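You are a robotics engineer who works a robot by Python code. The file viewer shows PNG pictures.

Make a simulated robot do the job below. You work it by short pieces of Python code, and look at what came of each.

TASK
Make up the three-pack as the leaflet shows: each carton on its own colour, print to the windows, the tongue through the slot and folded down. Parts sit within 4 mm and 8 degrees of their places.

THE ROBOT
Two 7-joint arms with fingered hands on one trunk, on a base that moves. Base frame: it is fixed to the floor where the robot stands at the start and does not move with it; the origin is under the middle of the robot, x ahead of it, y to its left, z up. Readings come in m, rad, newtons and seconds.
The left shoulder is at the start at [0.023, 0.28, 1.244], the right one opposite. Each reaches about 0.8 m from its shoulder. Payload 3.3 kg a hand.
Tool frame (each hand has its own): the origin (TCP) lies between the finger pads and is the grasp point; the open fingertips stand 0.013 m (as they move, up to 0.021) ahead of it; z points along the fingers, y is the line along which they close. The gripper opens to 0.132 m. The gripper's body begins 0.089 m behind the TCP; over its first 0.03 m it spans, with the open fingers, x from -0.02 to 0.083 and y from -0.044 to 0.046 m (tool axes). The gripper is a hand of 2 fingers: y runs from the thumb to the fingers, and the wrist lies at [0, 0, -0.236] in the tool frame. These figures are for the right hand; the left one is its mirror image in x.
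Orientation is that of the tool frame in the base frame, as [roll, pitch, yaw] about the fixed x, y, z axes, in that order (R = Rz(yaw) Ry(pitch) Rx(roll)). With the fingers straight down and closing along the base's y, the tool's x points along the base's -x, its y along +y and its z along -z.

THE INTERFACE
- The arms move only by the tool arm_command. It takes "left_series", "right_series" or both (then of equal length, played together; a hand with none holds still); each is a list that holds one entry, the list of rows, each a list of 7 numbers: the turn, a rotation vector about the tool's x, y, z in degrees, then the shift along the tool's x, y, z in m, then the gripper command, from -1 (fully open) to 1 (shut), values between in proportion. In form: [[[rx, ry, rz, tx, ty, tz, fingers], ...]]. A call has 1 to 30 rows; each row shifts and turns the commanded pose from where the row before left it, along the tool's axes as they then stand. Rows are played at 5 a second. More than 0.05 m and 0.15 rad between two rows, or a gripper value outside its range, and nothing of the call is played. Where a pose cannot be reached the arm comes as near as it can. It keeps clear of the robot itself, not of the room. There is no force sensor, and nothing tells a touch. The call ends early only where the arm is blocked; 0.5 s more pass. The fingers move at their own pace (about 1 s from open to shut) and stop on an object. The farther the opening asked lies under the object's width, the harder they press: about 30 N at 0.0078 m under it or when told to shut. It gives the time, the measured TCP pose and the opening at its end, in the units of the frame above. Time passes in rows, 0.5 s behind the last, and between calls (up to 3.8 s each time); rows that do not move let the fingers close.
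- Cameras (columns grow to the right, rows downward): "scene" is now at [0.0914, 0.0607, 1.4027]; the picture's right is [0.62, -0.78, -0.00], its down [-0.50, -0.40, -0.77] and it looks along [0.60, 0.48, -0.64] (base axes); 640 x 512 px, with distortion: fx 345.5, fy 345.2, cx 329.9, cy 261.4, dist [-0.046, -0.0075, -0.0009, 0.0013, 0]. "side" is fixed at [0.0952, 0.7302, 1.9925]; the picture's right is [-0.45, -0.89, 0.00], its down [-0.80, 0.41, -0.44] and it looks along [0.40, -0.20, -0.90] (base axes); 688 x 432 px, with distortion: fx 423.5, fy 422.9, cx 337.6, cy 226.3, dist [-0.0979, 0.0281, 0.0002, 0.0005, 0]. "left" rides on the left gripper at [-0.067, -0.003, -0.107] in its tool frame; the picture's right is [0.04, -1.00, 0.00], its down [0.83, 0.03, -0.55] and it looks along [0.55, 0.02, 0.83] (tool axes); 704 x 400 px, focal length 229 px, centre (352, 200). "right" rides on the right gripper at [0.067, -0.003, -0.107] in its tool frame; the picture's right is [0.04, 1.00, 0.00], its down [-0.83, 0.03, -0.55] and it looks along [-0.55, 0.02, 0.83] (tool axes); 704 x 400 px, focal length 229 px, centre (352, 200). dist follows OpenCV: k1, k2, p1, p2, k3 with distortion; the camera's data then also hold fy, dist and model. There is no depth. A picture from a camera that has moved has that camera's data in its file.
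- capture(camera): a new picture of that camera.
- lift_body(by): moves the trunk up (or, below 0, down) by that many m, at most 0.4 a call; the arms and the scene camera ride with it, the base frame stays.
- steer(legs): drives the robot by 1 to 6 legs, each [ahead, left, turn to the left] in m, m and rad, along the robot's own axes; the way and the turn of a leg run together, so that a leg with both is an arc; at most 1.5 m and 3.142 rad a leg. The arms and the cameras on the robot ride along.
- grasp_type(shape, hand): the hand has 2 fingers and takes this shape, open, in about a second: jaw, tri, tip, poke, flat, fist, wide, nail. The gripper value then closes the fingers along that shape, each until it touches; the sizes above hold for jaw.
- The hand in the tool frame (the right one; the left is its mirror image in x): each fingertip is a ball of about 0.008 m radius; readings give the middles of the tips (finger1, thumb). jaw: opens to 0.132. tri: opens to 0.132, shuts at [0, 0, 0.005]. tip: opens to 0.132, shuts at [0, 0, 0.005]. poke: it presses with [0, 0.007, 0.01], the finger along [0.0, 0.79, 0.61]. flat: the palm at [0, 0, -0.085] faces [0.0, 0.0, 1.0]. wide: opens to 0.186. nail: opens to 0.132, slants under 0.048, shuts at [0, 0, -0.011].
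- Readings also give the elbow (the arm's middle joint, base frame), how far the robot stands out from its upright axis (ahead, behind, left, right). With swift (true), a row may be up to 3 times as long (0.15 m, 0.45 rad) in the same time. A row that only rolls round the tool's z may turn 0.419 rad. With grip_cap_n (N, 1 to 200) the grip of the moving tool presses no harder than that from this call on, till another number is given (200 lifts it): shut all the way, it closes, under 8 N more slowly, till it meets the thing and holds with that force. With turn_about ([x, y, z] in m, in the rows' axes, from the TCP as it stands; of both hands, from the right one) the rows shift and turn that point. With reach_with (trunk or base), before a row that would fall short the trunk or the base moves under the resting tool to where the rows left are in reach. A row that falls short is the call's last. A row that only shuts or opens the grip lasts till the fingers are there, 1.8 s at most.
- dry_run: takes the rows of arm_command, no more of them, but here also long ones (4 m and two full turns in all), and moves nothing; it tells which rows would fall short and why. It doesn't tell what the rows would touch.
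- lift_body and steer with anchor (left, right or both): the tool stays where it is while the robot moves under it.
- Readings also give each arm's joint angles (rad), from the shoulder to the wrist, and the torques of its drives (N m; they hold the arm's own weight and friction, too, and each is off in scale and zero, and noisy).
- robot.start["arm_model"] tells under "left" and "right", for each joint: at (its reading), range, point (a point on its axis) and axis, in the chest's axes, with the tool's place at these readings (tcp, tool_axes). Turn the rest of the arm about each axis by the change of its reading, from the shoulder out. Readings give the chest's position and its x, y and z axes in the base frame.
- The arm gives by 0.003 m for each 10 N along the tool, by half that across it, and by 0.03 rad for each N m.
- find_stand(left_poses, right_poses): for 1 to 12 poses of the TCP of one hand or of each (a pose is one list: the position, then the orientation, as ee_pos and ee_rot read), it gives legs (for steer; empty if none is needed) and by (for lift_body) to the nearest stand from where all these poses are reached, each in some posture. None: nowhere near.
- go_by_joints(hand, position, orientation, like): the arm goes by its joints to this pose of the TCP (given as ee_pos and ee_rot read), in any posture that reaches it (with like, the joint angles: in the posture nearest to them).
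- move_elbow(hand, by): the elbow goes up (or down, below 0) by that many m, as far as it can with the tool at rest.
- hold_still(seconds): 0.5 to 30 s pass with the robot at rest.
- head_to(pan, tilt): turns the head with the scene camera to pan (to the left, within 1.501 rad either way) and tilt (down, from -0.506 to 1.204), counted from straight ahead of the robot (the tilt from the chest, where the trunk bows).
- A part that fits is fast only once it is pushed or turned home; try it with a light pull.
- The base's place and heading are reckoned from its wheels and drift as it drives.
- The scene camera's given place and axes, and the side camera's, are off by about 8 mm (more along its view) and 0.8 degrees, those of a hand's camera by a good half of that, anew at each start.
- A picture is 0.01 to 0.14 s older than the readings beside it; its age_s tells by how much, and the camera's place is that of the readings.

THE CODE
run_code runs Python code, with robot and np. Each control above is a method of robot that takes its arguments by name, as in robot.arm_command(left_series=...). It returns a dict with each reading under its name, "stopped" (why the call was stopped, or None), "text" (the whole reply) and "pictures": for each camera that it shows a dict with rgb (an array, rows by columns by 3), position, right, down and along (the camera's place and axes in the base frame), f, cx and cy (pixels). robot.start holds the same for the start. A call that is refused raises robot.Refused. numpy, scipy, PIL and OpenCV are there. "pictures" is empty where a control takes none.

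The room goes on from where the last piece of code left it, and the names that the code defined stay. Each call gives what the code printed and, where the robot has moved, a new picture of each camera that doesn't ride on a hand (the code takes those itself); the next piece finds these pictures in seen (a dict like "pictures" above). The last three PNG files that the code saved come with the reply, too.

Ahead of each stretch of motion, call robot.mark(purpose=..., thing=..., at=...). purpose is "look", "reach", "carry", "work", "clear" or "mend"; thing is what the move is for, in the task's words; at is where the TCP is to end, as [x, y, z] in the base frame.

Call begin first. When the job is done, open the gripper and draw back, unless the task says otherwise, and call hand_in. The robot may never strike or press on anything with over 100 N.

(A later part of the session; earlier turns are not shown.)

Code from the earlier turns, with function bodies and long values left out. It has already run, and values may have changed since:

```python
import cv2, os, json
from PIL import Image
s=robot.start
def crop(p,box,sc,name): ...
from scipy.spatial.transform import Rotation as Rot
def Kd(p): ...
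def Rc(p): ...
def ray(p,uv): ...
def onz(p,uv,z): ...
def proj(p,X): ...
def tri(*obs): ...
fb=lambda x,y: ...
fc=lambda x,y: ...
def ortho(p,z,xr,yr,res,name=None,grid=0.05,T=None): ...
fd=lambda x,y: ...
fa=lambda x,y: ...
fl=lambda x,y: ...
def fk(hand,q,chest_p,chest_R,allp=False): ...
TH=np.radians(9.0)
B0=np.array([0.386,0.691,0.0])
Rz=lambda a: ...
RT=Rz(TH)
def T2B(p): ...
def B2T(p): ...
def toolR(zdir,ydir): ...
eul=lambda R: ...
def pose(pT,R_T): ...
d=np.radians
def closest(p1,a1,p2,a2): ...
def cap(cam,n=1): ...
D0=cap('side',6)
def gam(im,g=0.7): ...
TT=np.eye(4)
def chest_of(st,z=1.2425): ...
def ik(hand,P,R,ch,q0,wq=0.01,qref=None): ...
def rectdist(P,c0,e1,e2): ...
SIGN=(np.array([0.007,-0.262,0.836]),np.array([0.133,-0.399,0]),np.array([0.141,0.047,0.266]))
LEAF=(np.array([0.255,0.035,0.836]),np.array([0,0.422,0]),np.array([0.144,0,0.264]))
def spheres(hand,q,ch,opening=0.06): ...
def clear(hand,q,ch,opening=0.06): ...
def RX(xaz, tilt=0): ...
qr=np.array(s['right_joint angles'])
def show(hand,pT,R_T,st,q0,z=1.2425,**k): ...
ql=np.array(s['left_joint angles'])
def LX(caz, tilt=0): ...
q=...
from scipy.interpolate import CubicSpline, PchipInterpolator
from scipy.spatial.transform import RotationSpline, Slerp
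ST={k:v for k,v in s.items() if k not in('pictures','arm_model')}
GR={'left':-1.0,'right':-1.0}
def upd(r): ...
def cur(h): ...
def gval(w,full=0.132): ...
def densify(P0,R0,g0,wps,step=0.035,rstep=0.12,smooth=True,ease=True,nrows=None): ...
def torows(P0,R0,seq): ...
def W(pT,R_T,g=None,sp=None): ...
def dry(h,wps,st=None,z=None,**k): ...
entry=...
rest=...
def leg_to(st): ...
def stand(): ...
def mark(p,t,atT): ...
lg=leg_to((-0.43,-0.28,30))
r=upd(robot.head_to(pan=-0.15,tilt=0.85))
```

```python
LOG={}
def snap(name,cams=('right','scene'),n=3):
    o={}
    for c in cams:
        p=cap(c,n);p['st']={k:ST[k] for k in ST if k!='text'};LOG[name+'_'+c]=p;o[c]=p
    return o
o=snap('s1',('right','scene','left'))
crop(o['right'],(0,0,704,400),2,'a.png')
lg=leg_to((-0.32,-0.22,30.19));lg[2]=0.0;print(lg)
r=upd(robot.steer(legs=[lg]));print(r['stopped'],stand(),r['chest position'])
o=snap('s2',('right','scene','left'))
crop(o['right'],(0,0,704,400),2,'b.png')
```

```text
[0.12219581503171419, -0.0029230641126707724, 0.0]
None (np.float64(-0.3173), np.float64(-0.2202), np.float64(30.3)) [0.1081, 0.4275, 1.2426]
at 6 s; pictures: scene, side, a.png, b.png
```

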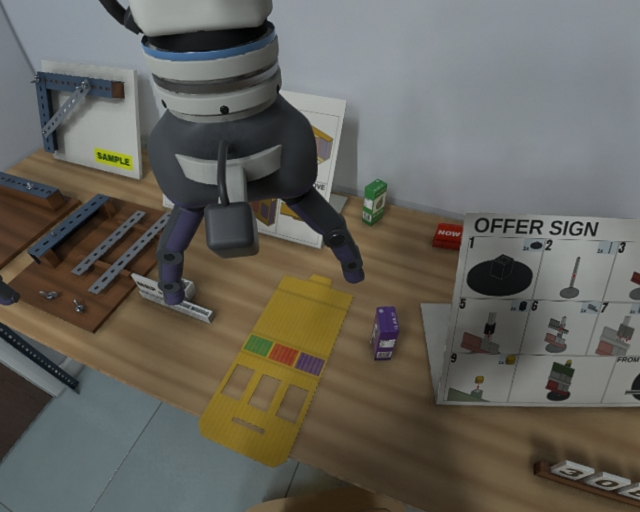

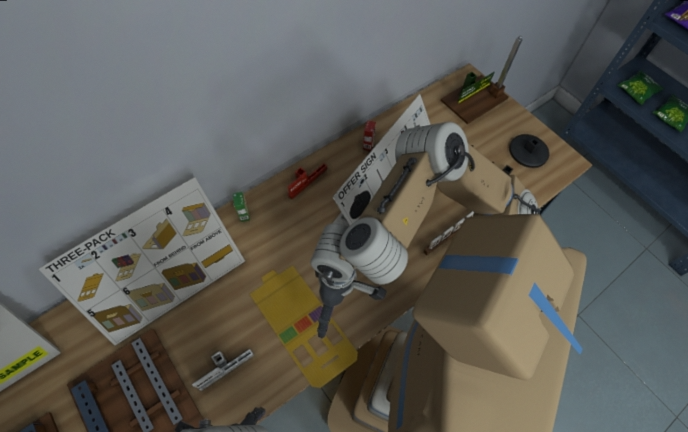

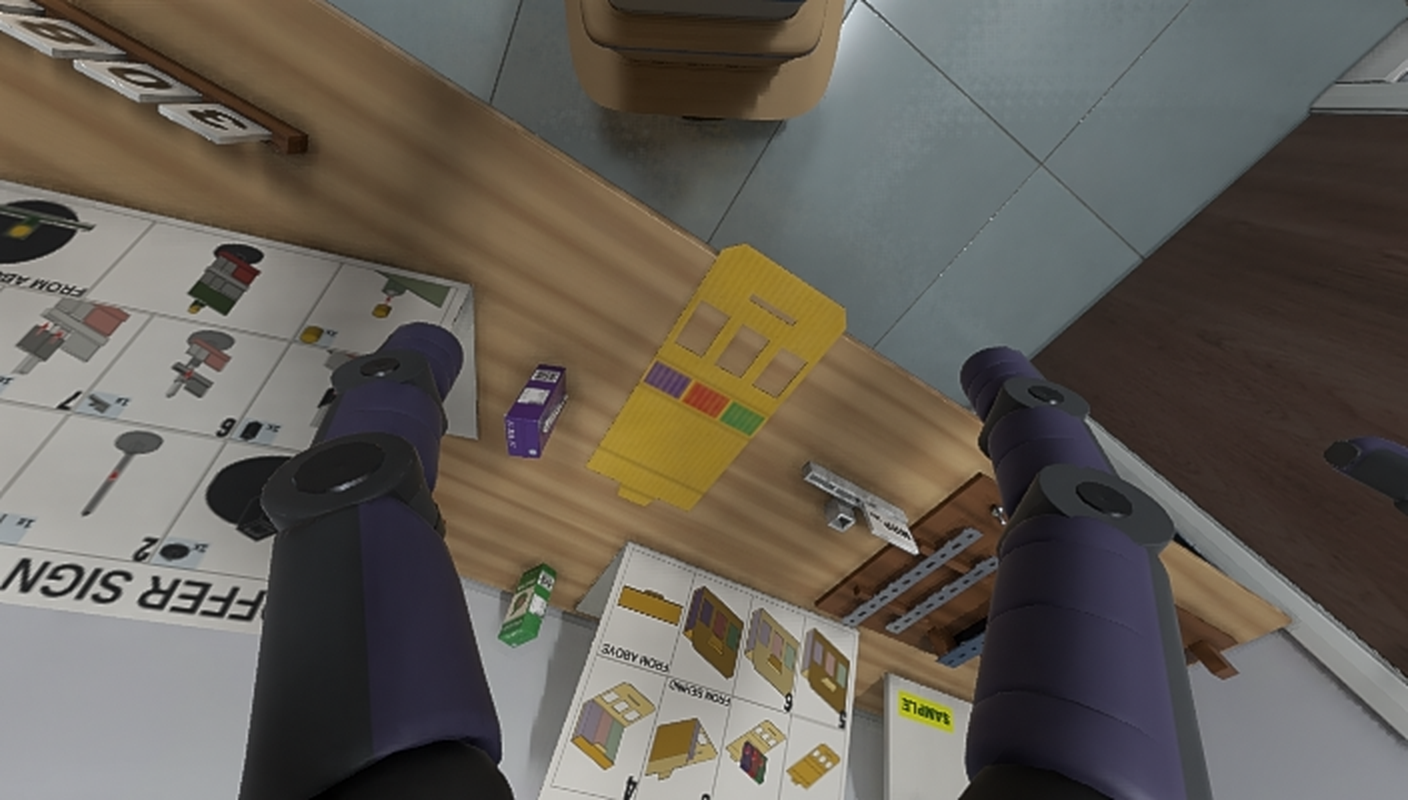

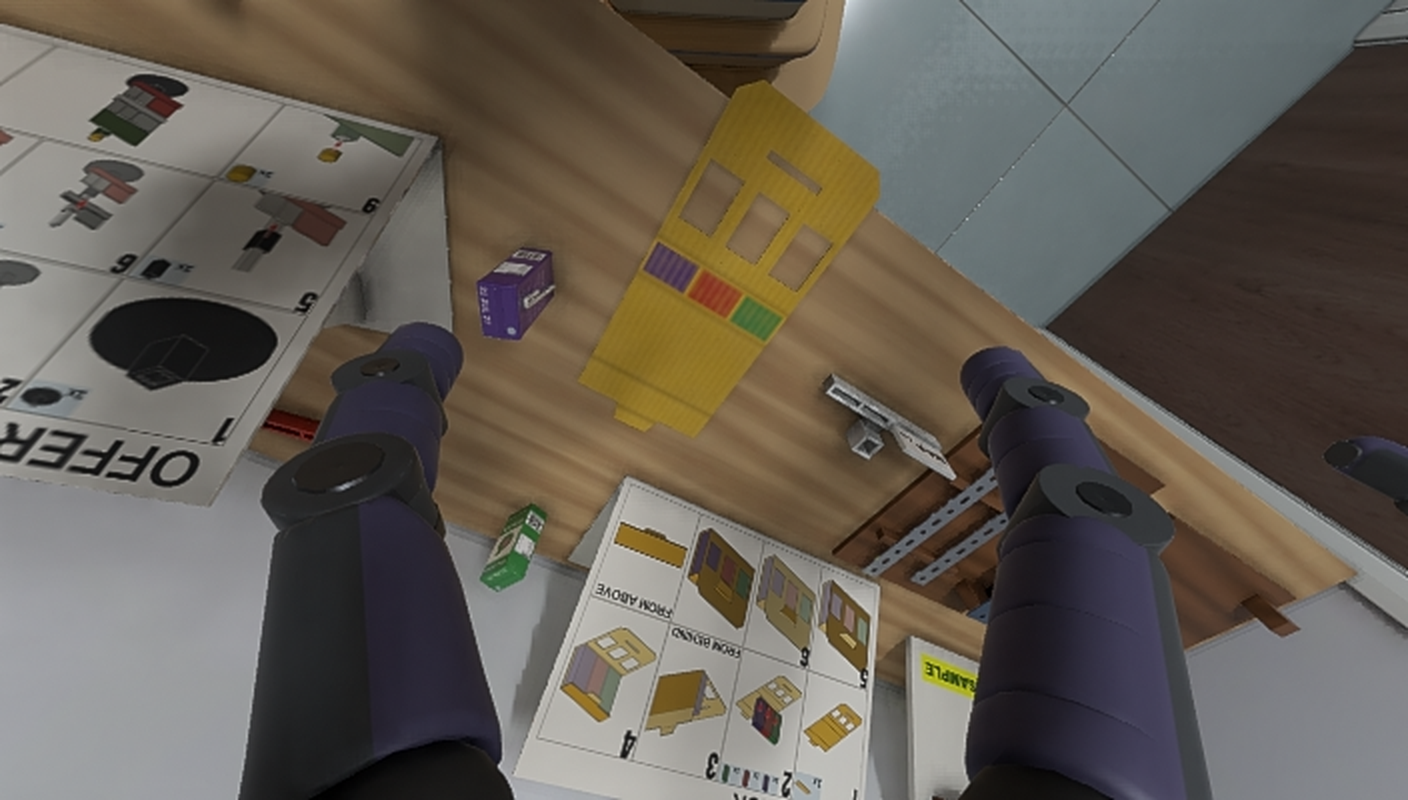

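```python
S2=LOG['s2_scene'];R2=LOG['s2_right']
h2=lambda x,y:((x+.5)/2-.5,(y+.5)/2-.5)
for nm,a,b in [('signTL',(467,212.5),(211,505)),('signBL',(437,405),(441,135)),('leafBR',(320.5,248),(627,478)),('red',(284,354.5),(715,295)),('green',(257,345.5),(757,318)),('purp',(310.5,364),(671,267)),('purptop',(386,320),(501,308)),('greentop',(376,187),(502,573))]:
    X,e=tri((S2,a),(R2,h2(*b)));print(nm,B2T(X),e)
a=ortho(R2,0.836,(-0.2,0.2),(-0.12,0.12),0.0004,None,0.02,TT)
b=ortho(S2,0.836,(-0.2,0.2),(-0.12,0.12),0.0004,None,0.02,TT)
Image.fromarray(np.hstack([a,b])).save('a.png')
print(dry('right',entry))
P,R=cur('right');print(B2T(P))
```

```text
signTL [ 0.1206 -0.2154  1.1274] [0.0037, 0.0037]
signBL [-0.0075 -0.2652  0.8686] [0.0003, 0.0003]
leafBR [0.2353 0.0229 0.8646] [0.0058, 0.0058]
red [ 0.0017 -0.0022  0.8197] [0.0012, 0.0012]
green [-0.0045  0.047   0.8301] [0.001, 0.001]
purp [-0.0051 -0.0578  0.8392] [0.0008, 0.0008]
purptop [ 0.0475 -0.1598  0.9652] [0.0022, 0.0022]
greentop [ 0.3127 -0.0619  0.9879] [0.0034, 0.0034]
every row is in reach
right fingertips at the last pose, as now bent (base frame): [[0.313, 0.679, 0.918], [0.459, 0.702, 0.918]]
[-0.083  -0.0664  1.1769]
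at 6 s; pictures: scene, side, a.png
```

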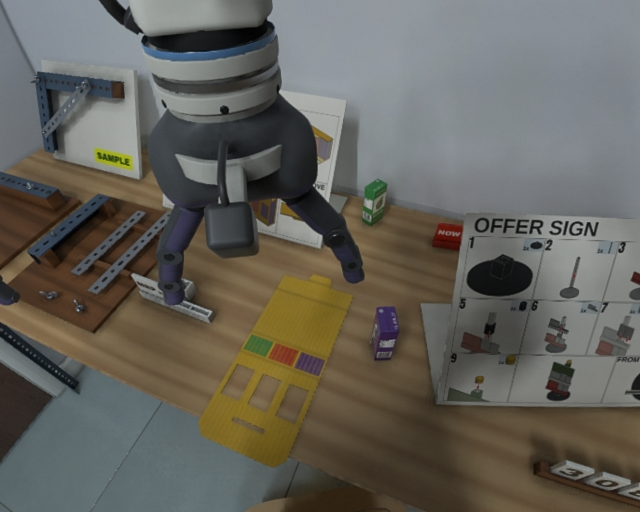

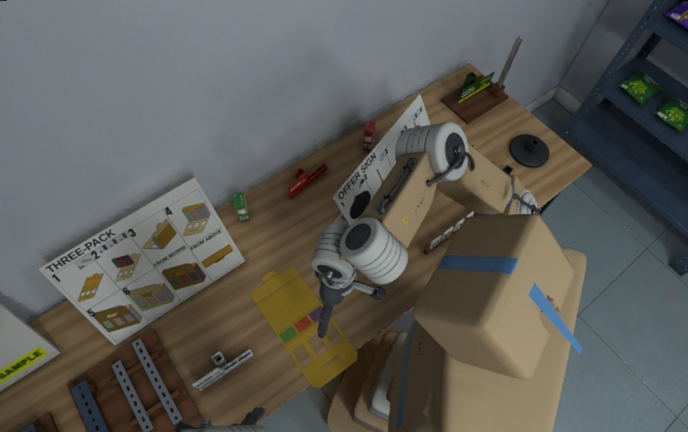

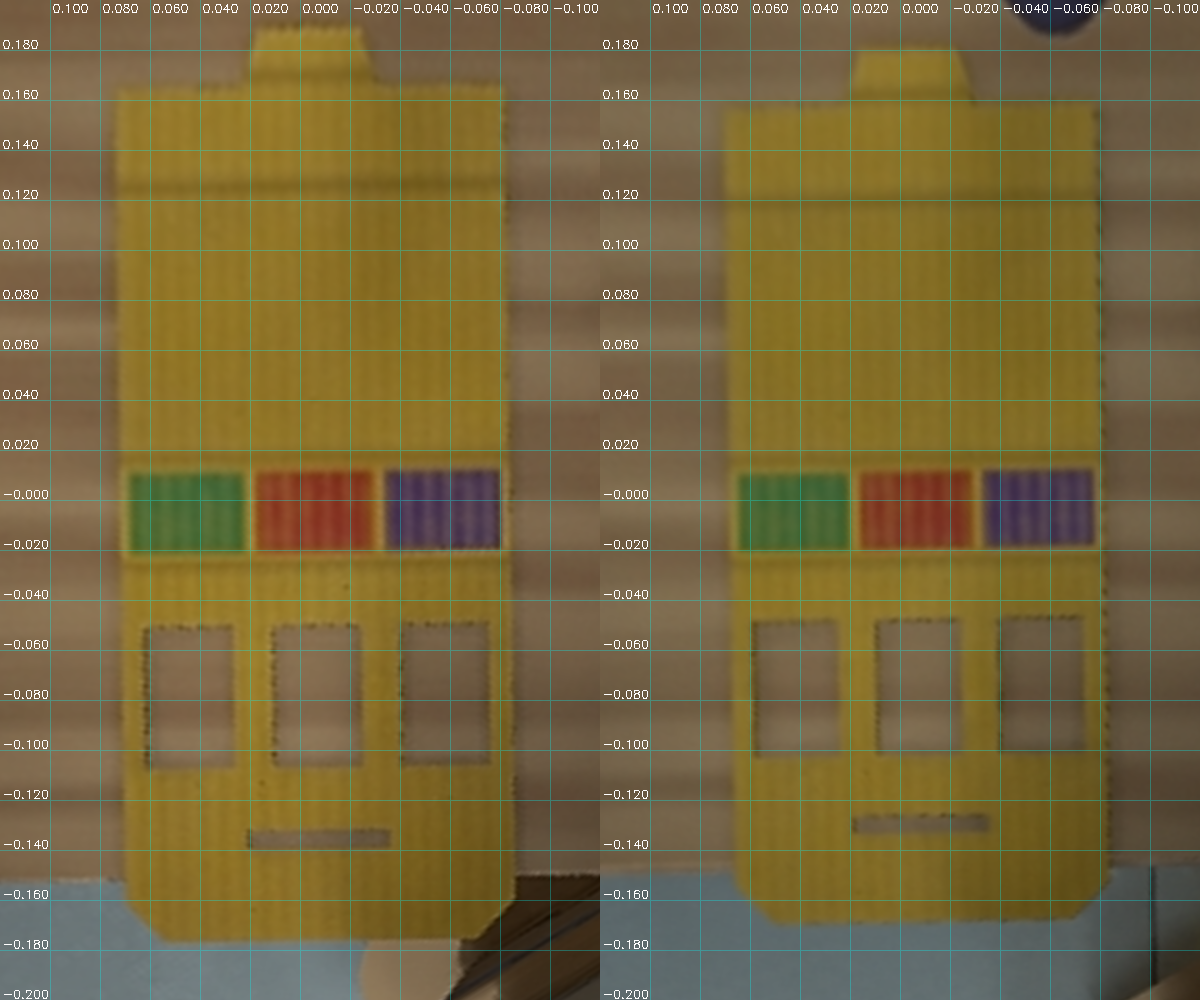

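```python
CMD={h:cur(h) for h in('left','right')}
def go(h,wps,verbose=True,cap_n=None,**k):
    P0,R0=CMD[h];Pm,Rm=cur(h)
    seq=densify(P0,R0,GR[h],wps,**k)
    kw={'grip_cap_n':cap_n} if cap_n else {}
    for i in range(0,len(seq),30):
        part=seq[i:i+30];rows=torows(*CMD[h],part)
        r=upd(robot.arm_command(**{h+'_series':[rows]},**kw))
        CMD[h]=(part[-1][0],part[-1][1]);GR[h]=part[-1][2]
        if r['stopped']: print('STOPPED',r['stopped']);print(r['text']);CMD[h]=cur(h);break
    P,R=cur(h)
    if verbose: print('%s n=%d t=%.1f T'%(h,len(seq),r['time']),B2T(P),'err',((P-seq[-1][0])@RT*1000).round(1),'rot',np.degrees(Rot.from_matrix(R@seq[-1][1].T).as_rotvec()@RT).round(2),'w',ST[h+'_gripper_width'],'q',ST[h+'_joint angles'],'elbow',B2T(ST[h+'_elbow']).round(3),'chest',ST['chest position'])
    return r
def chest(): return np.array(ST['chest position']),np.array(ST['chest axes']).T
mark('reach','red carton',[0.375,-0.52,0.919])
r=go('right',[W([0.03,-0.24,1.20],RX(178,10),gval(0.11)),W([0.17,-0.39,1.20],RX(152,28),gval(0.08))],step=0.045)
print(clear('right',ST['right_joint angles'],chest(),0.08))
o=snap('s3')
crop(o['right'],(0,0,704,400),2,'a.png')
```

```text
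right n=11 t=9.1 T [ 0.17   -0.3925  1.2003] err [-0.  -2.5  0.3] rot [ 0.11 -0.08  0.01] w 0.0802 q [2.916, 0.541, -2.391, 2.147, -1.443, 0.524, 2.128] elbow [-0.021 -0.527  1.489] chest [0.1096, 0.4257, 1.2426]
{'sign': (0.086, 29), 'leaf': (0.442, 29), 'wall': (0.256, 29)}
at 9 s; pictures: scene, side, a.png
```

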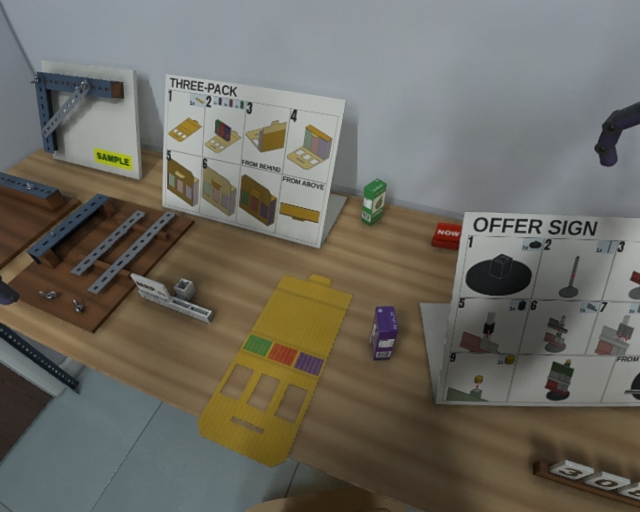

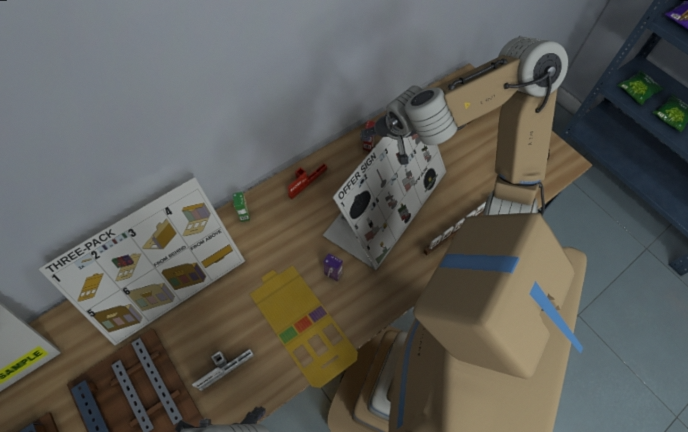

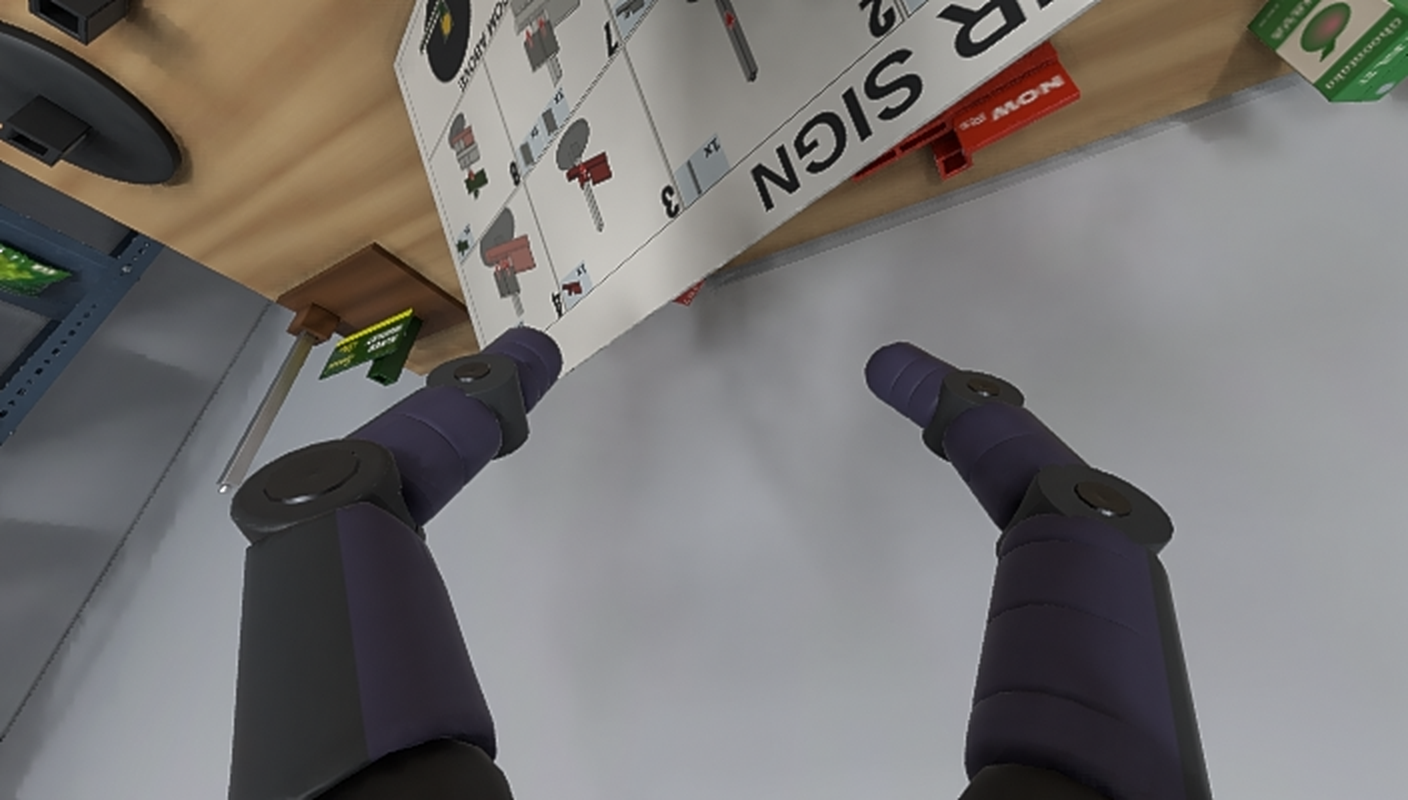

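```python
from scipy.sparse import lil_matrix
for c in ('scene','left','right'): LOG['s0_'+c]=dict(s['pictures'][c])
LOG['s0_side']=D0
STAND={'s0':0,'s1':1,'s2':2,'s3':2}
CAL={c:np.zeros(6) for c in('scene','side','left','right')}
SOFF={0:np.zeros(3),1:np.zeros(3),2:np.zeros(3)}   # se2 about the blank, per stand
VOFF={}
def apply(p,cal,so,vo=None):
    R=Rc(p);t=np.array(p['position'],float);c=cal if vo is None else cal+vo
    t=t+R@c[:3];R=R@Rot.from_rotvec(c[3:]).as_matrix()
    M=Rz(so[2]);t=M@(t-B0)+B0+np.array([so[0],so[1],0]);R=M@R
    q=dict(p);q['position']=t;q['right'],q['down'],q['along']=R.T;return q
def V(name,own=True):
    sn,c=name.split('_');return apply(LOG[name],CAL[c],SOFF[0 if c=='side' else STAND[sn]],VOFF.get(name) if own else None)
def planeT(c0,e1,e2):
    a=RT@e1/np.linalg.norm(e1);b=RT@e2;b=b-a*(a@b);b/=np.linalg.norm(b)
    T=np.eye(4);T[:3,0]=b;T[:3,1]=a;T[:3,2]=np.cross(b,a);T[:3,3]=T2B(c0);return T
PL={}
Tb=TT.copy();Tb[2,3]=0.838
PL['blank']=dict(T=Tb,xr=(-0.22,0.23),yr=(-0.13,0.13),ref='s3_scene',box=(-0.175,0.19,-0.09,0.08))
PL['sign']=dict(T=planeT(*SIGN),xr=(-0.04,0.35),yr=(-0.04,0.46),ref='s0_scene',box=(0.0,0.30,0.0,0.42))
PL['leaf']=dict(T=planeT(*LEAF),xr=(-0.04,0.35),yr=(-0.04,0.46),ref='s3_scene',box=(0.0,0.30,0.0,0.42))
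RES=0.0007
def pl_img(p,pl): return ortho(p,0,pl['xr'],pl['yr'],RES,None,None,pl['T'])
def pl_xyz(pl,c,r): return (pl['T']@np.array([pl['xr'][1]-r*RES,pl['yr'][1]-c*RES,0,1]))[:3]
def pl_cr(pl,X):
    q=np.linalg.inv(pl['T'])@np.r_[X,1];return np.array([(pl['yr'][1]-q[1])/RES,(pl['xr'][1]-q[0])/RES])
def prep(im,sg=1.2):
    f=np.log(cv2.GaussianBlur(im.astype('f4'),(0,0),sg)+25)
    return f-cv2.GaussianBlur(f,(0,0),14)
PTS={};TPL={}
for n,pl in PL.items():
    p=V(pl['ref']);im=pl_img(p,pl);f=prep(im);g=cv2.GaussianBlur(im,(0,0),1.5).astype('f4')
    g=g.mean(2) if n!='blank' else (g[...,0]-g[...,2])+0.5*(g[...,1]-g[...,0])
    m=np.zeros(g.shape,'uint8');b=pl['box']
    m[int((pl['xr'][1]-b[1])/RES):int((pl['xr'][1]-b[0])/RES),int((pl['yr'][1]-b[3])/RES):int((pl['yr'][1]-b[2])/RES)]=1
    cs=cv2.goodFeaturesToTrack(g,45,0.04,22,mask=m,blockSize=11)[:,0].astype(int)
    for i,(c,r) in enumerate(cs):
        PTS[(n,i)]=pl_xyz(pl,c,r)
    print(n,len(cs))
REFUV={k:proj(V(PL[k[0]]['ref']),X)[0] for k,X in PTS.items()}
def onplane(p,uv,pl):
    o,v=ray(p,uv);nn=pl['T'][:3,2];return o+v*((pl['T'][:3,3]-o)@nn)/(v@nn)
def match(name,planes=None,search=30,thr=0.8,hw=18):
    out={};p=V(name)
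    for n in planes or PL:
        pl=PL[n];pr=V(pl['ref']);fr=prep(pl_img(pr,pl));im=pl_img(p,pl);f=prep(im);valid=im.sum(2)>0
        for k in [k for k in PTS if k[0]==n]:
            if name==pl['ref']: out[k]=REFUV[k];continue
            cr=pl_cr(pl,onplane(pr,REFUV[k],pl));c,r=np.round(cr).astype(int)
            s_=min(search,r-hw,c-hw,f.shape[0]-1-r-hw,f.shape[1]-1-c-hw)
            if s_<4: continue
            t=fr[r-hw:r+hw+1,c-hw:c+hw+1];w=f[r-hw-s_:r+hw+s_+1,c-hw-s_:c+hw+s_+1]
            m=cv2.matchTemplate(w,t,cv2.TM_CCOEFF_NORMED);j,i=np.unravel_index(m.argmax(),m.shape)
            if m[j,i]<thr or min(i,j)==0 or max(i,j)==2*s_: continue
            if not valid[r-hw+j-s_:r+hw+j-s_+1,c-hw+i-s_:c+hw+i-s_+1].all(): continue
            di=(m[j,i-1]-m[j,i+1])/(2*(m[j,i-1]-2*m[j,i]+m[j,i+1]));dj=(m[j-1,i]-m[j+1,i])/(2*(m[j-1,i]-2*m[j,i]+m[j+1,i]))
            out[k]=proj(p,pl_xyz(pl,cr[0]+i-s_+di,cr[1]+j-s_+dj))[0]
    return out
OBS={}
for name in LOG:
    if name=='s2_scene': continue
    OBS[name]=match(name);print(name,{n:sum(k[0]==n for k in OBS[name]) for n in PL})
```

```text
blank 33
sign 45
leaf 45
s1_right {'blank': 30, 'sign': 17, 'leaf': 11}
s1_scene {'blank': 26, 'sign': 32, 'leaf': 5}
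s1_left {'blank': 4, 'sign': 0, 'leaf': 0}
s2_right {'blank': 31, 'sign': 6, 'leaf': 30}
s2_left {'blank': 18, 'sign': 0, 'leaf': 0}
s3_right {'blank': 0, 'sign': 22, 'leaf': 0}
s3_scene {'blank': 33, 'sign': 27, 'leaf': 45}
s0_scene {'blank': 24, 'sign': 45, 'leaf': 31}
s0_left {'blank': 23, 'sign': 0, 'leaf': 0}
s0_right {'blank': 1, 'sign': 27, 'leaf': 0}
s0_side {'blank': 29, 'sign': 39, 'leaf': 45}
at 9 s; pictures: none, as the robot has not moved
```

```python
def fproj(p,X):
    K,dd=Kd(p);Q=(X-p['position'])@np.array([p['right'],p['down'],p['along']]).T
    a=Q[:,0]/Q[:,2];b=Q[:,1]/Q[:,2];r2=a*a+b*b;k=1+dd[0]*r2+dd[1]*r2*r2
    return np.stack([K[0,0]*(a*k+2*dd[2]*a*b+dd[3]*(r2+2*a*a))+K[0,2],K[1,1]*(b*k+dd[2]*(r2+2*b*b)+2*dd[3]*a*b)+K[1,2]],1)
CUR=2;ZB=0.838
def BA(verbose=True):
    global ZB
    cnt={}
    for nm,ob in OBS.items():
        for k in ob: cnt[k]=cnt.get(k,0)+1
    keys=[k for k in PTS if cnt.get(k,0)>=2];ki={k:i for i,k in enumerate(keys)}
    cams=list(CAL);sts=[x for x in SOFF if x!=CUR];views=[n for n in OBS if len([k for k in OBS[n] if k in ki])>=3]
    x0=np.r_[np.concatenate([CAL[c] for c in cams]),np.concatenate([SOFF[x] for x in sts]),np.concatenate([VOFF.get(n,np.zeros(6)) for n in views]),ZB,np.concatenate([PTS[k] for k in keys])]
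    a=6*len(cams);b=a+3*len(sts);c=b+6*len(views)
    idx={n:np.array([ki[k] for k in OBS[n] if k in ki]) for n in views};uv={n:np.array([OBS[n][k] for k in OBS[n] if k in ki]) for n in views}
    bl=np.array([ki[k] for k in keys if k[0]=='blank'])
    sg={cc:np.array([.006,.006,.014,.01,.01,.01])*(0.6 if cc in('left','right') else 1) for cc in cams}
    def f(x,det=False):
        X=x[c+1:].reshape(-1,3);res=[];D={}
        for j,n in enumerate(views):
            sn,cc=n.split('_');stn=0 if cc=='side' else STAND[sn]
            so=np.zeros(3) if stn==CUR else x[a+3*sts.index(stn):][:3]
            p=apply(LOG[n],x[6*cams.index(cc):][:6],so,x[b+6*j:][:6])
            e=fproj(p,X[idx[n]])-uv[n];D[n]=e;m=np.linalg.norm(e,axis=1,keepdims=True)/0.3
            res.append((e/0.3*np.sqrt(np.log1p(m*m/2+1e-12)/(m*m/2+1e-12))).ravel())
        if det: return D
        for i,cc in enumerate(cams): res.append(x[6*i:6*i+6]/sg[cc])
        res.append(x[a:b]/np.tile([.008,.008,.012],len(sts)))
        res.append(x[b:c]/np.tile([.0005]*3+[.0015]*3,len(views)))
        res.append((X[bl,2]-x[c])/0.0003)
        return np.concatenate(res)
    x=x0.copy();lam=1e-3;r0=f(x)
    for it in range(25):
        J=np.zeros((len(r0),len(x)))
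        for i in range(c+1):
            xx=x.copy();xx[i]+=1e-6;J[:,i]=(f(xx)-r0)/1e-6
        rowpt=np.concatenate([np.repeat(idx[n],2) for n in views]+[np.full(c,-1),bl]);mk=rowpt>=0
        for ax in range(3):
            xx=x.copy();xx[c+1+ax::3]+=1e-6;df=(f(xx)-r0)/1e-6;J[np.where(mk)[0],c+1+3*rowpt[mk]+ax]=df[mk]
        H=J.T@J;g=J.T@r0
        for t in range(8):
            dx=-np.linalg.solve(H+lam*1e-3*np.diag(np.diag(H))+1e-6*np.eye(len(x)),g);r1=f(x+dx)
            if r1@r1<r0@r0: lam/=5;break
            lam*=10
        else: break
        dn=r0@r0-r1@r1;x=x+dx;r0=r1
        if dn<1e-2: break
    sd=np.sqrt(np.diag(np.linalg.inv(H+1e-6*np.eye(len(x)))))
    for i,cc in enumerate(cams): CAL[cc]=x[6*i:6*i+6].copy()
    for i,stn in enumerate(sts): SOFF[stn]=x[a+3*i:a+3*i+3].copy()
    for j,n in enumerate(views): VOFF[n]=x[b+6*j:b+6*j+6].copy()
    for k in keys: PTS[k]=x[c+1+3*ki[k]:][:3].copy()
    ZB=x[c];D=f(x,True)
    if verbose:
        for i,cc in enumerate(cams): print(cc,(CAL[cc][:3]*1000).round(1),np.degrees(CAL[cc][3:]).round(2),'sd',(sd[6*i:6*i+3]*1000).round(1))
        print({k:(v*[1000,1000,57.3]).round(2) for k,v in SOFF.items()});print('ZB %.4f +- %.4f'%(ZB,sd[c]))
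        print({n:(len(e),round(float(np.median(np.linalg.norm(e,axis=1))),2)) for n,e in D.items()})
    # refit planes
    for n,pl in PL.items():
        X=np.array([PTS[k] for k in keys if k[0]==n and cnt[k]>=3]);T=pl['T']
        if n=='blank': T[2,3]=ZB;continue
        Q=(X-T[:3,3])@T[:3,:3];A=np.c_[Q[:,:2],np.ones(len(Q))];w=np.ones(len(Q))
        for _ in range(6):
            co=np.linalg.lstsq(A*w[:,None],Q[:,2]*w,rcond=None)[0];w=1/np.sqrt(1+((A@co-Q[:,2])/0.001)**2)
        T[:3,3]+=T[:3,2]*co[2];T[:3,:3]=T[:3,:3]@Rot.from_rotvec([co[1],-co[0],0]).as_matrix()
BA()
for name in OBS: OBS[name]=match(name,search=10,thr=0.82)
BA()
```

```text
scene [ 0.6 -8.5 -9.6] [0.1  0.02 0.04] sd [1.1 1.8 1.4]
side [ 2.1  3.1 -4.9] [ 0.62  0.21 -0.21] sd [3.2 2.6 2.9]
left [ 1.1  0.2 -6.6] [0.11 0.11 0.32] sd [1.9 2.2 2.2]
right [-1.7  5.3  8.5] [ 0.34  0.06 -0.22] sd [1.1 1.6 1.9]
{0: array([-0.14, -0.84,  0.38]), 1: array([ 0.89, -0.71,  0.  ]), 2: array([0., 0., 0.])}
ZB 0.8563 +- 0.0033
{'s1_right': (58, 0.11), 's1_scene': (63, 0.08), 's1_left': (4, 0.11), 's2_right': (67, 0.11), 's2_left': (18, 0.12), 's3_right': (22, 0.09), 's3_scene': (103, 0.08), 's0_scene': (97, 0.09), 's0_left': (23, 0.11), 's0_right': (28, 0.06), 's0_side': (113, 0.07)}
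scene [ 1.  -8.6 -9.6] [ 0.06 -0.    0.02] sd [1.  1.8 1.3]
side [ 2.4  2.8 -4. ] [ 0.59  0.23 -0.26] sd [3.2 2.6 2.8]
left [ 1.5  0.7 -6.1] [0.11 0.12 0.31] sd [1.9 2.2 2.1]
right [-1.7  5.2  8.3] [ 0.39  0.05 -0.23] sd [1.  1.5 1.9]
{0: array([-0.02, -0.47,  0.36]), 1: array([ 0.86, -0.5 , -0.  ]), 2: array([0., 0., 0.])}
ZB 0.8566 +- 0.0032
{'s1_right': (75, 0.09), 's1_scene': (62, 0.07), 's1_left': (4, 0.1), 's2_right': (75, 0.08), 's2_left': (18, 0.12), 's3_right': (21, 0.04), 's3_scene': (103, 0.08), 's0_scene': (94, 0.08), 's0_left': (23, 0.11), 's0_right': (33, 0.04), 's0_side': (110, 0.06)}
at 9 s; pictures: none, as the robot has not moved
```

```python
for n in('scene','left','right'): LOG['s0_'+n]['st']={k:v for k,v in s.items() if k not in('pictures','text','arm_model')}
def tips(st,h):
    P=np.array(st[h+'_ee_pos']);R=Rot.from_euler('xyz',st[h+'_ee_rot']).as_matrix()
    return np.array(st[h+'_fingertips'])@R.T+P
def tipview(name,h,i,sc=6,hw=28):
    p0=LOG[name];sn,c=name.split('_');p1=apply(p0,CAL[c],np.zeros(3),VOFF.get(name));X=tips(p0['st'],h)[i]
    u=proj(p1,X)[0];x0,y0=int(u[0])-hw,int(u[1])-hw
    im=np.array(Image.fromarray(gam(p0['rgb'],0.6)).crop((x0,y0,x0+2*hw,y0+2*hw)).resize((2*hw*sc,2*hw*sc),Image.BICUBIC))
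    for p,col in((p0,(255,0,0)),(p1,(0,255,0))):
        v=X-p['position'];v/=np.linalg.norm(v);e1=np.cross(v,[0,1,0.3]);e1/=np.linalg.norm(e1);e2=np.cross(v,e1)
        for t in np.linspace(0,2*np.pi,40):
            q=(proj(p,X+0.008*(np.cos(t)*e1+np.sin(t)*e2))[0]+.5-[x0,y0])*sc;cv2.circle(im,(int(q[0]),int(q[1])),1,col,-1)
    return im
row1=[tipview('s2_right','right',0),tipview('s2_right','right',1),tipview('s3_right','right',0),tipview('s3_right','right',1)]
row2=[tipview('s2_scene','right',0),tipview('s2_scene','right',1),tipview('s3_scene','right',0),tipview('s0_scene','left',1)]
row3=[tipview('s0_scene','left',0),tipview('s0_scene','right',0),tipview('s0_left','left',0),tipview('s0_left','left',1)]
Image.fromarray(np.vstack([np.hstack(row1),np.hstack(row2),np.hstack(row3)])).save('a.png')
print(LOG['s3_right']['st']['right_fingertips'])
```

```text
[[-0.0005, 0.0479, 0.0048], [-0.0002, -0.0478, 0.004]]
at 9 s; pictures: a.png
```

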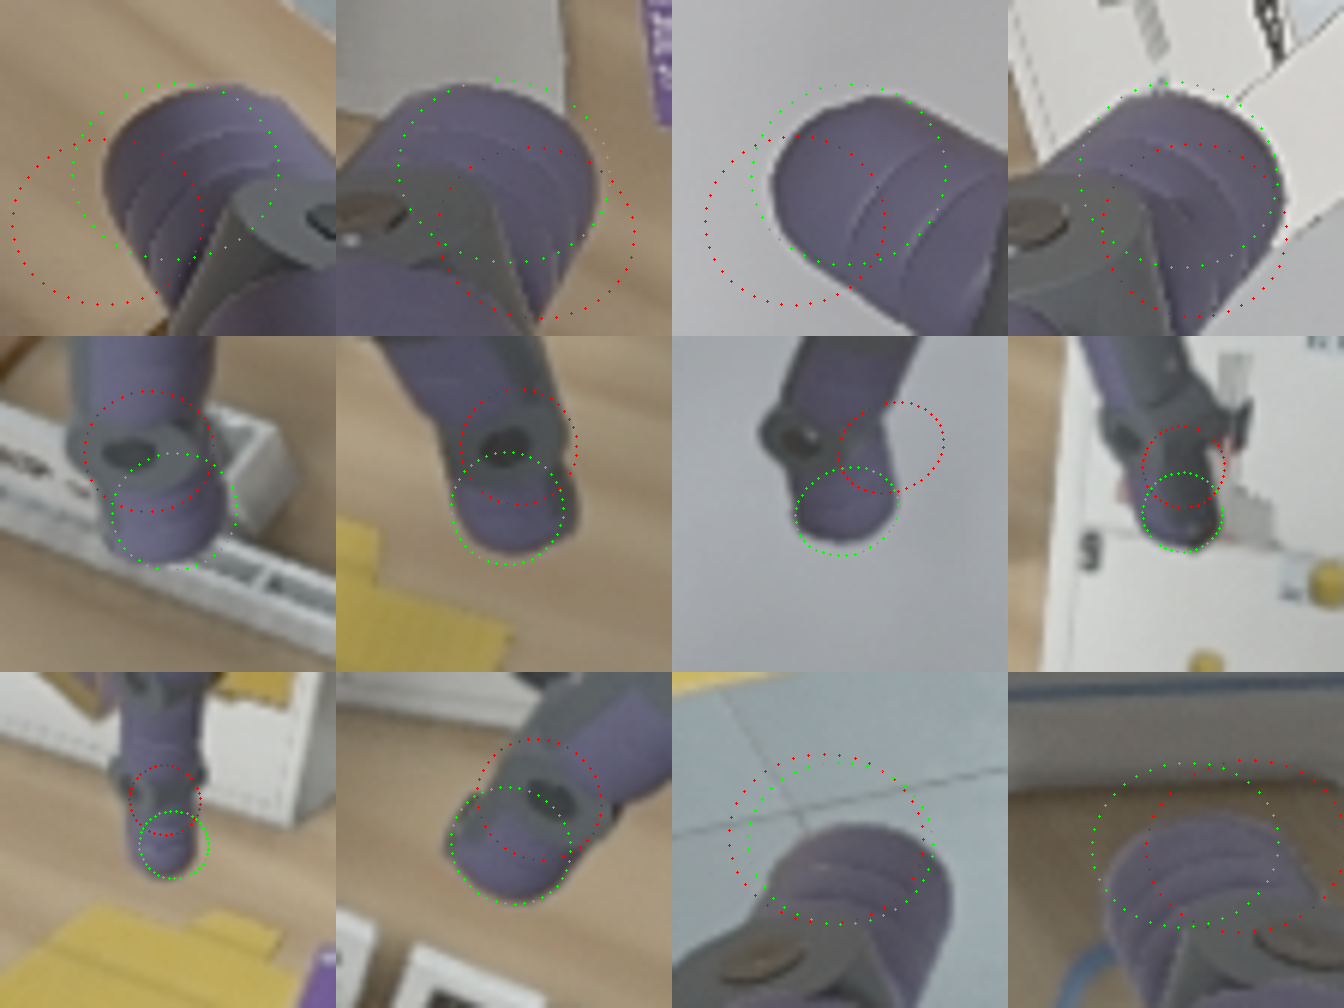

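```python
TIPOBS=[]
def addtip(name,h,i,sh,sig,nom=None):
    p0=LOG[name];sn,c=name.split('_');p1=apply(p0,CAL[c],np.zeros(3),VOFF.get(name));X=tips(p0['st'],h)[i]
    uv=proj(p1,X)[0]+np.array(sh)
    if nom is not None:
        st=dict(p0['st']);st[h+'_fingertips']=nom;X=tips(st,h)[i]
    TIPOBS.append((name,X,uv,sig))
NOM=[[0,0.0742,0.005],[0,-0.0747,0.005]]
addtip('s2_right','right',0,(3.3,-0.8),1.5,NOM);addtip('s2_right','right',1,(0,0),1.5,NOM)
addtip('s3_right','right',0,(2,0.5),1.5);addtip('s3_right','right',1,(2.2,0),1.5)
addtip('s0_left','left',0,(3.3,10.5),1.5,NOM);addtip('s0_left','left',1,(1,7.5),1.5,NOM)
addtip('s2_scene','right',0,(-1,-.5),1.2,NOM);addtip('s2_scene','right',1,(.7,-.8),1.2,NOM);addtip('s3_scene','right',0,(0,-1.3),1.2)
addtip('s0_scene','left',1,(.5,0),1.2,NOM);addtip('s0_scene','left',0,(-2.3,0),1.2,NOM);addtip('s0_scene','right',0,(-1,.3),1.2,NOM)
import inspect
def BA(verbose=True):
    global ZB
    cnt={}
    for nm,ob in OBS.items():
        for k in ob: cnt[k]=cnt.get(k,0)+1
    keys=[k for k in PTS if cnt.get(k,0)>=2];ki={k:i for i,k in enumerate(keys)}
    cams=list(CAL);sts=[x for x in SOFF if x!=CUR];views=[n for n in OBS if len([k for k in OBS[n] if k in ki])>=3]
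    x0=np.r_[np.concatenate([CAL[c] for c in cams]),np.concatenate([SOFF[x] for x in sts]),np.concatenate([VOFF.get(n,np.zeros(6)) for n in views]),ZB,np.concatenate([PTS[k] for k in keys])]
    a=6*len(cams);b=a+3*len(sts);c=b+6*len(views)
    idx={n:np.array([ki[k] for k in OBS[n] if k in ki]) for n in views};uv={n:np.array([OBS[n][k] for k in OBS[n] if k in ki]) for n in views}
    bl=np.array([ki[k] for k in keys if k[0]=='blank'])
    sg={cc:np.array([.006,.006,.014,.01,.01,.01])*(0.6 if cc in('left','right') else 1) for cc in cams}
    def f(x,det=False):
        X=x[c+1:].reshape(-1,3);res=[];D={}
        for j,n in enumerate(views):
            sn,cc=n.split('_');stn=0 if cc=='side' else STAND[sn]
            so=np.zeros(3) if stn==CUR else x[a+3*sts.index(stn):][:3]
            p=apply(LOG[n],x[6*cams.index(cc):][:6],so,x[b+6*j:][:6])
            e=fproj(p,X[idx[n]])-uv[n];D[n]=e;m=np.linalg.norm(e,axis=1,keepdims=True)/0.2
            res.append((e/0.2*np.sqrt(np.log1p(m*m/2+1e-12)/(m*m/2+1e-12))).ravel())
        for i,cc in enumerate(cams): res.append(x[6*i:6*i+6]/sg[cc])
        res.append(x[a:b]/np.tile([.008,.008,.012],len(sts)))
        res.append(x[b:c]/np.tile([.0005]*3+[.0015]*3,len(views)))
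        res.append((X[bl,2]-x[c])/0.0003)
        tp=[]
        for n,Xk,u,sig in TIPOBS:
            cc=n.split('_')[1];p=apply(LOG[n],x[6*cams.index(cc):][:6],np.zeros(3));e=fproj(p,Xk[None])[0]-u;tp.append(e);res.append(e/sig)
        if det: return D,np.array(tp)
        return np.concatenate(res)
    x=x0.copy();lam=1e-3;r0=f(x)
    for it in range(25):
        J=np.zeros((len(r0),len(x)))
        for i in range(c+1):
            xx=x.copy();xx[i]+=1e-6;J[:,i]=(f(xx)-r0)/1e-6
        rowpt=np.concatenate([np.repeat(idx[n],2) for n in views]+[np.full(c,-1),bl,np.full(2*len(TIPOBS),-1)]);mk=rowpt>=0
        for ax in range(3):
            xx=x.copy();xx[c+1+ax::3]+=1e-6;df=(f(xx)-r0)/1e-6;J[np.where(mk)[0],c+1+3*rowpt[mk]+ax]=df[mk]
        H=J.T@J;g=J.T@r0
        for t in range(8):
            dx=-np.linalg.solve(H+lam*1e-3*np.diag(np.diag(H))+1e-6*np.eye(len(x)),g);r1=f(x+dx)
            if r1@r1<r0@r0: lam/=5;break
            lam*=10
        else: break
        dn=r0@r0-r1@r1;x=x+dx;r0=r1
        if dn<1e-2: break
    sd=np.sqrt(np.diag(np.linalg.inv(H+1e-6*np.eye(len(x)))))
    for i,cc in enumerate(cams): CAL[cc]=x[6*i:6*i+6].copy()
    for i,stn in enumerate(sts): SOFF[stn]=x[a+3*i:a+3*i+3].copy()
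    for j,n in enumerate(views): VOFF[n]=x[b+6*j:b+6*j+6].copy()
    for k in keys: PTS[k]=x[c+1+3*ki[k]:][:3].copy()
    ZB=x[c];D,tp=f(x,True)
    if verbose:
        for i,cc in enumerate(cams): print(cc,(CAL[cc][:3]*1000).round(1),np.degrees(CAL[cc][3:]).round(2),'sd',(sd[6*i:6*i+3]*1000).round(1))
        print({k:(v*[1000,1000,57.3]).round(2) for k,v in SOFF.items()});print('ZB %.4f +- %.4f'%(ZB,sd[c]))
        print({n:(len(e),round(float(np.median(np.linalg.norm(e,axis=1))),2)) for n,e in D.items()});print('tips rms',np.sqrt((tp**2).mean()).round(2))
    for n,pl in PL.items():
        X=np.array([PTS[k] for k in keys if k[0]==n and cnt[k]>=3]);T=pl['T']
        if n=='blank': T[2,3]=ZB;continue
        Q=(X-T[:3,3])@T[:3,:3];A=np.c_[Q[:,:2],np.ones(len(Q))];w=np.ones(len(Q))
        for _ in range(6):
            co=np.linalg.lstsq(A*w[:,None],Q[:,2]*w,rcond=None)[0];w=1/np.sqrt(1+((A@co-Q[:,2])/0.001)**2)
        T[:3,3]+=T[:3,2]*co[2];T[:3,:3]=T[:3,:3]@Rot.from_rotvec([co[1],-co[0],0]).as_matrix()
BA()
Dv=V('s0_side');Sv=V('s0_scene')
cs={k:B2T(onplane(Sv,uv,PL['sign'])) for k,uv in dict(TL=(306.5,169.5),TR=(528,188.5),BR=(499.5,342),BL=fc(835,1049)).items()};print(cs)
S3=V('s3_scene');cl={k:B2T(onplane(S3,uv,PL['leaf'])) for k,uv in dict(TL=(165.5,74),TR=(346.5,99),BR=(320.5,248),BL=(163,208)).items()};print(cl)
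print('wall',B2T(onz(Dv,fd(10,600),ZB)),B2T(onz(Dv,fd(1040,5),ZB)))
print('purple top',B2T(tri((Dv,fd(708,912)),(V('s2_right'),h2(501,308)),(S3,(386,320)))[0]))
print('green top',B2T(tri((Dv,fd(145,535)),(V('s2_right'),h2(502,573)),(S3,(376,187)))[0]))
print('red top',B2T(onz(Dv,fd(930,100),ZB+0.096)),B2T(onz(V('s3_right'),h2(690,304),ZB+0.096)))
```

```text
scene [ 0.8 -8.2 -8.8] [0.09 0.1  0.11] sd [0.5 0.6 0.5]
side [-0.6  2.  -5. ] [ 0.64  0.28 -0.11] sd [2.  1.7 1.5]
left [ 0.8 -3.5 -6.9] [-0.01  0.06  0.47] sd [0.6 0.7 0.7]
right [-2.4  5.1  9.6] [ 0.37 -0.04 -0.12] sd [0.4 0.4 0.5]
{0: array([-1.83, -1.6 ,  0.37]), 1: array([ 0.3 , -0.42, -0.01]), 2: array([0., 0., 0.])}
ZB 0.8538 +- 0.0010
{'s1_right': (75, 0.09), 's1_scene': (62, 0.06), 's1_left': (4, 0.09), 's2_right': (75, 0.08), 's2_left': (18, 0.11), 's3_right': (21, 0.04), 's3_scene': (103, 0.08), 's0_scene': (94, 0.07), 's0_left': (23, 0.09), 's0_right': (33, 0.04), 's0_side': (110, 0.06)}
tips rms 1.1
{'TL': array([ 0.1473, -0.22  ,  1.1158]), 'TR': array([ 0.2838, -0.616 ,  1.1168]), 'BR': array([ 0.1415, -0.666 ,  0.8563]), 'BL': array([ 0.0054, -0.2688,  0.8566])}
{'TL': array([0.3886, 0.4466, 1.1158]), 'TR': array([0.3982, 0.027 , 1.1175]), 'BR': array([0.248 , 0.0234, 0.8576]), 'BL': array([0.2366, 0.441 , 0.8529])}
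wall [0.4511 0.0127 0.8538] [ 0.4572 -0.6769  0.8538]
purple top [ 0.0682 -0.1608  0.9439]
green top [ 0.3873 -0.052   0.9421]
red top [ 0.3762 -0.5229  0.9498] [ 0.4003 -0.5292  0.9498]
at 9 s; pictures: none, as the robot has not moved
```

```python
SIGN=(cs['BL'],cs['BR']-cs['BL'],cs['TL']-cs['BL']);LEAF=(cl['BR'],cl['BL']-cl['BR'],cl['TR']-cl['BR'])
def spheres(hand,q,ch,opening=0.06):
    P,R,pts,axs=fk(hand,q,*ch,True);sx=1 if hand=='right' else -1
    S=[]
    for t in np.linspace(0,1,6): S.append((*(pts[1]+(pts[3]-pts[1])*t),0.06))   #0-5
    for t in np.linspace(0,1,6): S.append((*(pts[3]+(pts[4]-pts[3])*t),0.05))   #6-11
    for t in np.linspace(0,1,3): S.append((*(pts[4]+(pts[5]-pts[4])*t),0.05))   #12-14
    for z,r in [(-0.2,0.04),(-0.17,0.038),(-0.14,0.035)]: S.append((*(P+R@[0,0,z]),r)) #15-17
    for y in [-0.024,0.024]:
        for z in [-0.12,-0.1]: S.append((*(P+R@[0,y,z]),0.023)) #18-21
    for y in [-0.005,0.005]: S.append((*(P+R@[sx*0.068,y,-0.118]),0.02)) #22,23
    yk=0.045+0.15*opening
    for sg in [-1,1]:
        for y,z,r in [(opening/2+0.008,0.005,0.008),(opening/4+0.004+yk/2,-0.018,0.009),(yk,-0.042,0.011),(yk/2+0.017,-0.065,0.012),(0.034,-0.085,0.012)]: S.append((*(P+R@[0,sg*y,z]),r)) #24-33
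    S=np.array(S);S[:,:3]=B2T(S[:,:3]);return S
def sim(h,wps,opening=0.06,every=2,**k):
    seq=densify(*CMD[h],GR[h],wps,**k);q=np.array(ST[h+'_joint angles']);ch=chest()
    for i,(p,r,g) in enumerate(seq):
        q,ep,er=ik(h,p,r,ch,q)
        if i%every==0 or i==len(seq)-1: print(i,B2T(p).round(3),q.round(2),'%.3f %.3f'%(ep,er),clear(h,q,ch,opening))
    for i in range(0,1):
        print(robot.dry_run(**{h+'_series':[torows(*CMD[h],seq[:30])]})['text'].split('\n')[0])
wp=[W([0.31,-0.485,1.16],RX(138,30),gval(0.07)),W([0.37,-0.518,1.06],RX(133,21),gval(0.062)),W([0.379,-0.526,0.99],RX(133,17)),W([0.379,-0.526,0.93],RX(133,17))]
sim('right',wp,every=1)
```

```text
0 [ 0.186 -0.401  1.2  ] [ 2.89  0.53 -2.44  2.09 -1.44  0.5   2.09] 0.000 0.000 {'sign': (0.072, 29), 'leaf': (0.429, 31), 'wall': (0.245, 29)}
1 [ 0.216 -0.423  1.196] [ 2.86  0.56 -2.53  1.99 -1.44  0.43  2.  ] 0.000 0.000 {'sign': (0.073, 24), 'leaf': (0.433, 31), 'wall': (0.214, 29)}
2 [ 0.244 -0.442  1.189] [ 2.81  0.62 -2.54  1.94 -1.44  0.33  1.98] 0.013 0.051 {'sign': (0.054, 24), 'leaf': (0.429, 31), 'wall': (0.186, 29)}
3 [ 0.27 -0.46  1.18] [ 2.73  0.69 -2.54  1.84 -1.44  0.24  1.92] 0.020 0.086 {'sign': (0.044, 24), 'leaf': (0.43, 31), 'wall': (0.154, 29)}
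4 [ 0.293 -0.475  1.17 ] [ 2.65  0.73 -2.54  1.71 -1.44  0.18  1.84] 0.021 0.097 {'sign': (0.045, 24), 'leaf': (0.438, 31), 'wall': (0.124, 29)}
5 [ 0.314 -0.487  1.157] [ 2.58  0.75 -2.54  1.58 -1.44  0.15  1.77] 0.017 0.086 {'sign': (0.05, 25), 'leaf': (0.451, 31), 'wall': (0.102, 29)}
6 [ 0.334 -0.498  1.136] [ 2.49  0.75 -2.54  1.42 -1.44  0.17  1.68] 0.007 0.044 {'sign': (0.047, 25), 'leaf': (0.454, 23), 'wall': (0.086, 29)}
7 [ 0.352 -0.508  1.107] [ 2.37  0.72 -2.54  1.24 -1.42  0.21  1.59] 0.000 0.000 {'sign': (0.042, 26), 'leaf': (0.454, 23), 'wall': (0.071, 31)}
8 [ 0.366 -0.515  1.075] [ 2.26  0.73 -2.54  1.11 -1.36  0.25  1.55] 0.000 0.000 {'sign': (0.044, 26), 'leaf': (0.454, 23), 'wall': (0.055, 31)}
9 [ 0.373 -0.521  1.045] [ 2.16  0.74 -2.54  1.03 -1.3   0.28  1.52] 0.000 0.000 {'sign': (0.051, 22), 'leaf': (0.456, 23), 'wall': (0.046, 31)}
10 [ 0.378 -0.525  1.012] [ 2.07  0.75 -2.54  0.97 -1.23  0.31  1.51] 0.000 0.000 {'sign': (0.054, 22), 'leaf': (0.458, 11), 'wall': (0.041, 31)}
11 [ 0.379 -0.526  0.979] [ 1.99  0.76 -2.52  0.94 -1.16  0.32  1.52] 0.000 0.000 {'sign': (0.064, 18), 'leaf': (0.452, 11), 'wall': (0.039, 31)}
12 [ 0.379 -0.526  0.946] [ 1.9   0.77 -2.51  0.94 -1.09  0.29  1.56] 0.000 0.000 {'sign': (0.058, 14), 'leaf': (0.446, 11), 'wall': (0.039, 31)}
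13 [ 0.379 -0.526  0.93 ] [ 1.86  0.77 -2.5   0.93 -1.06  0.28  1.57] 0.000 0.000 {'sign': (0.05, 14), 'leaf': (0.443, 11), 'wall': (0.039, 31)}
right hand would fall short: row 3, 4, 5, 6 (row 3: joint 3, 5 at its end (1 is at the shoulder); short by 0.008 m and 0.017 rad; another posture of the arm reaches the last pose; with reach_with the robot looks for a place from which the rows are in reach)
at 9 s; pictures: scene, side
```

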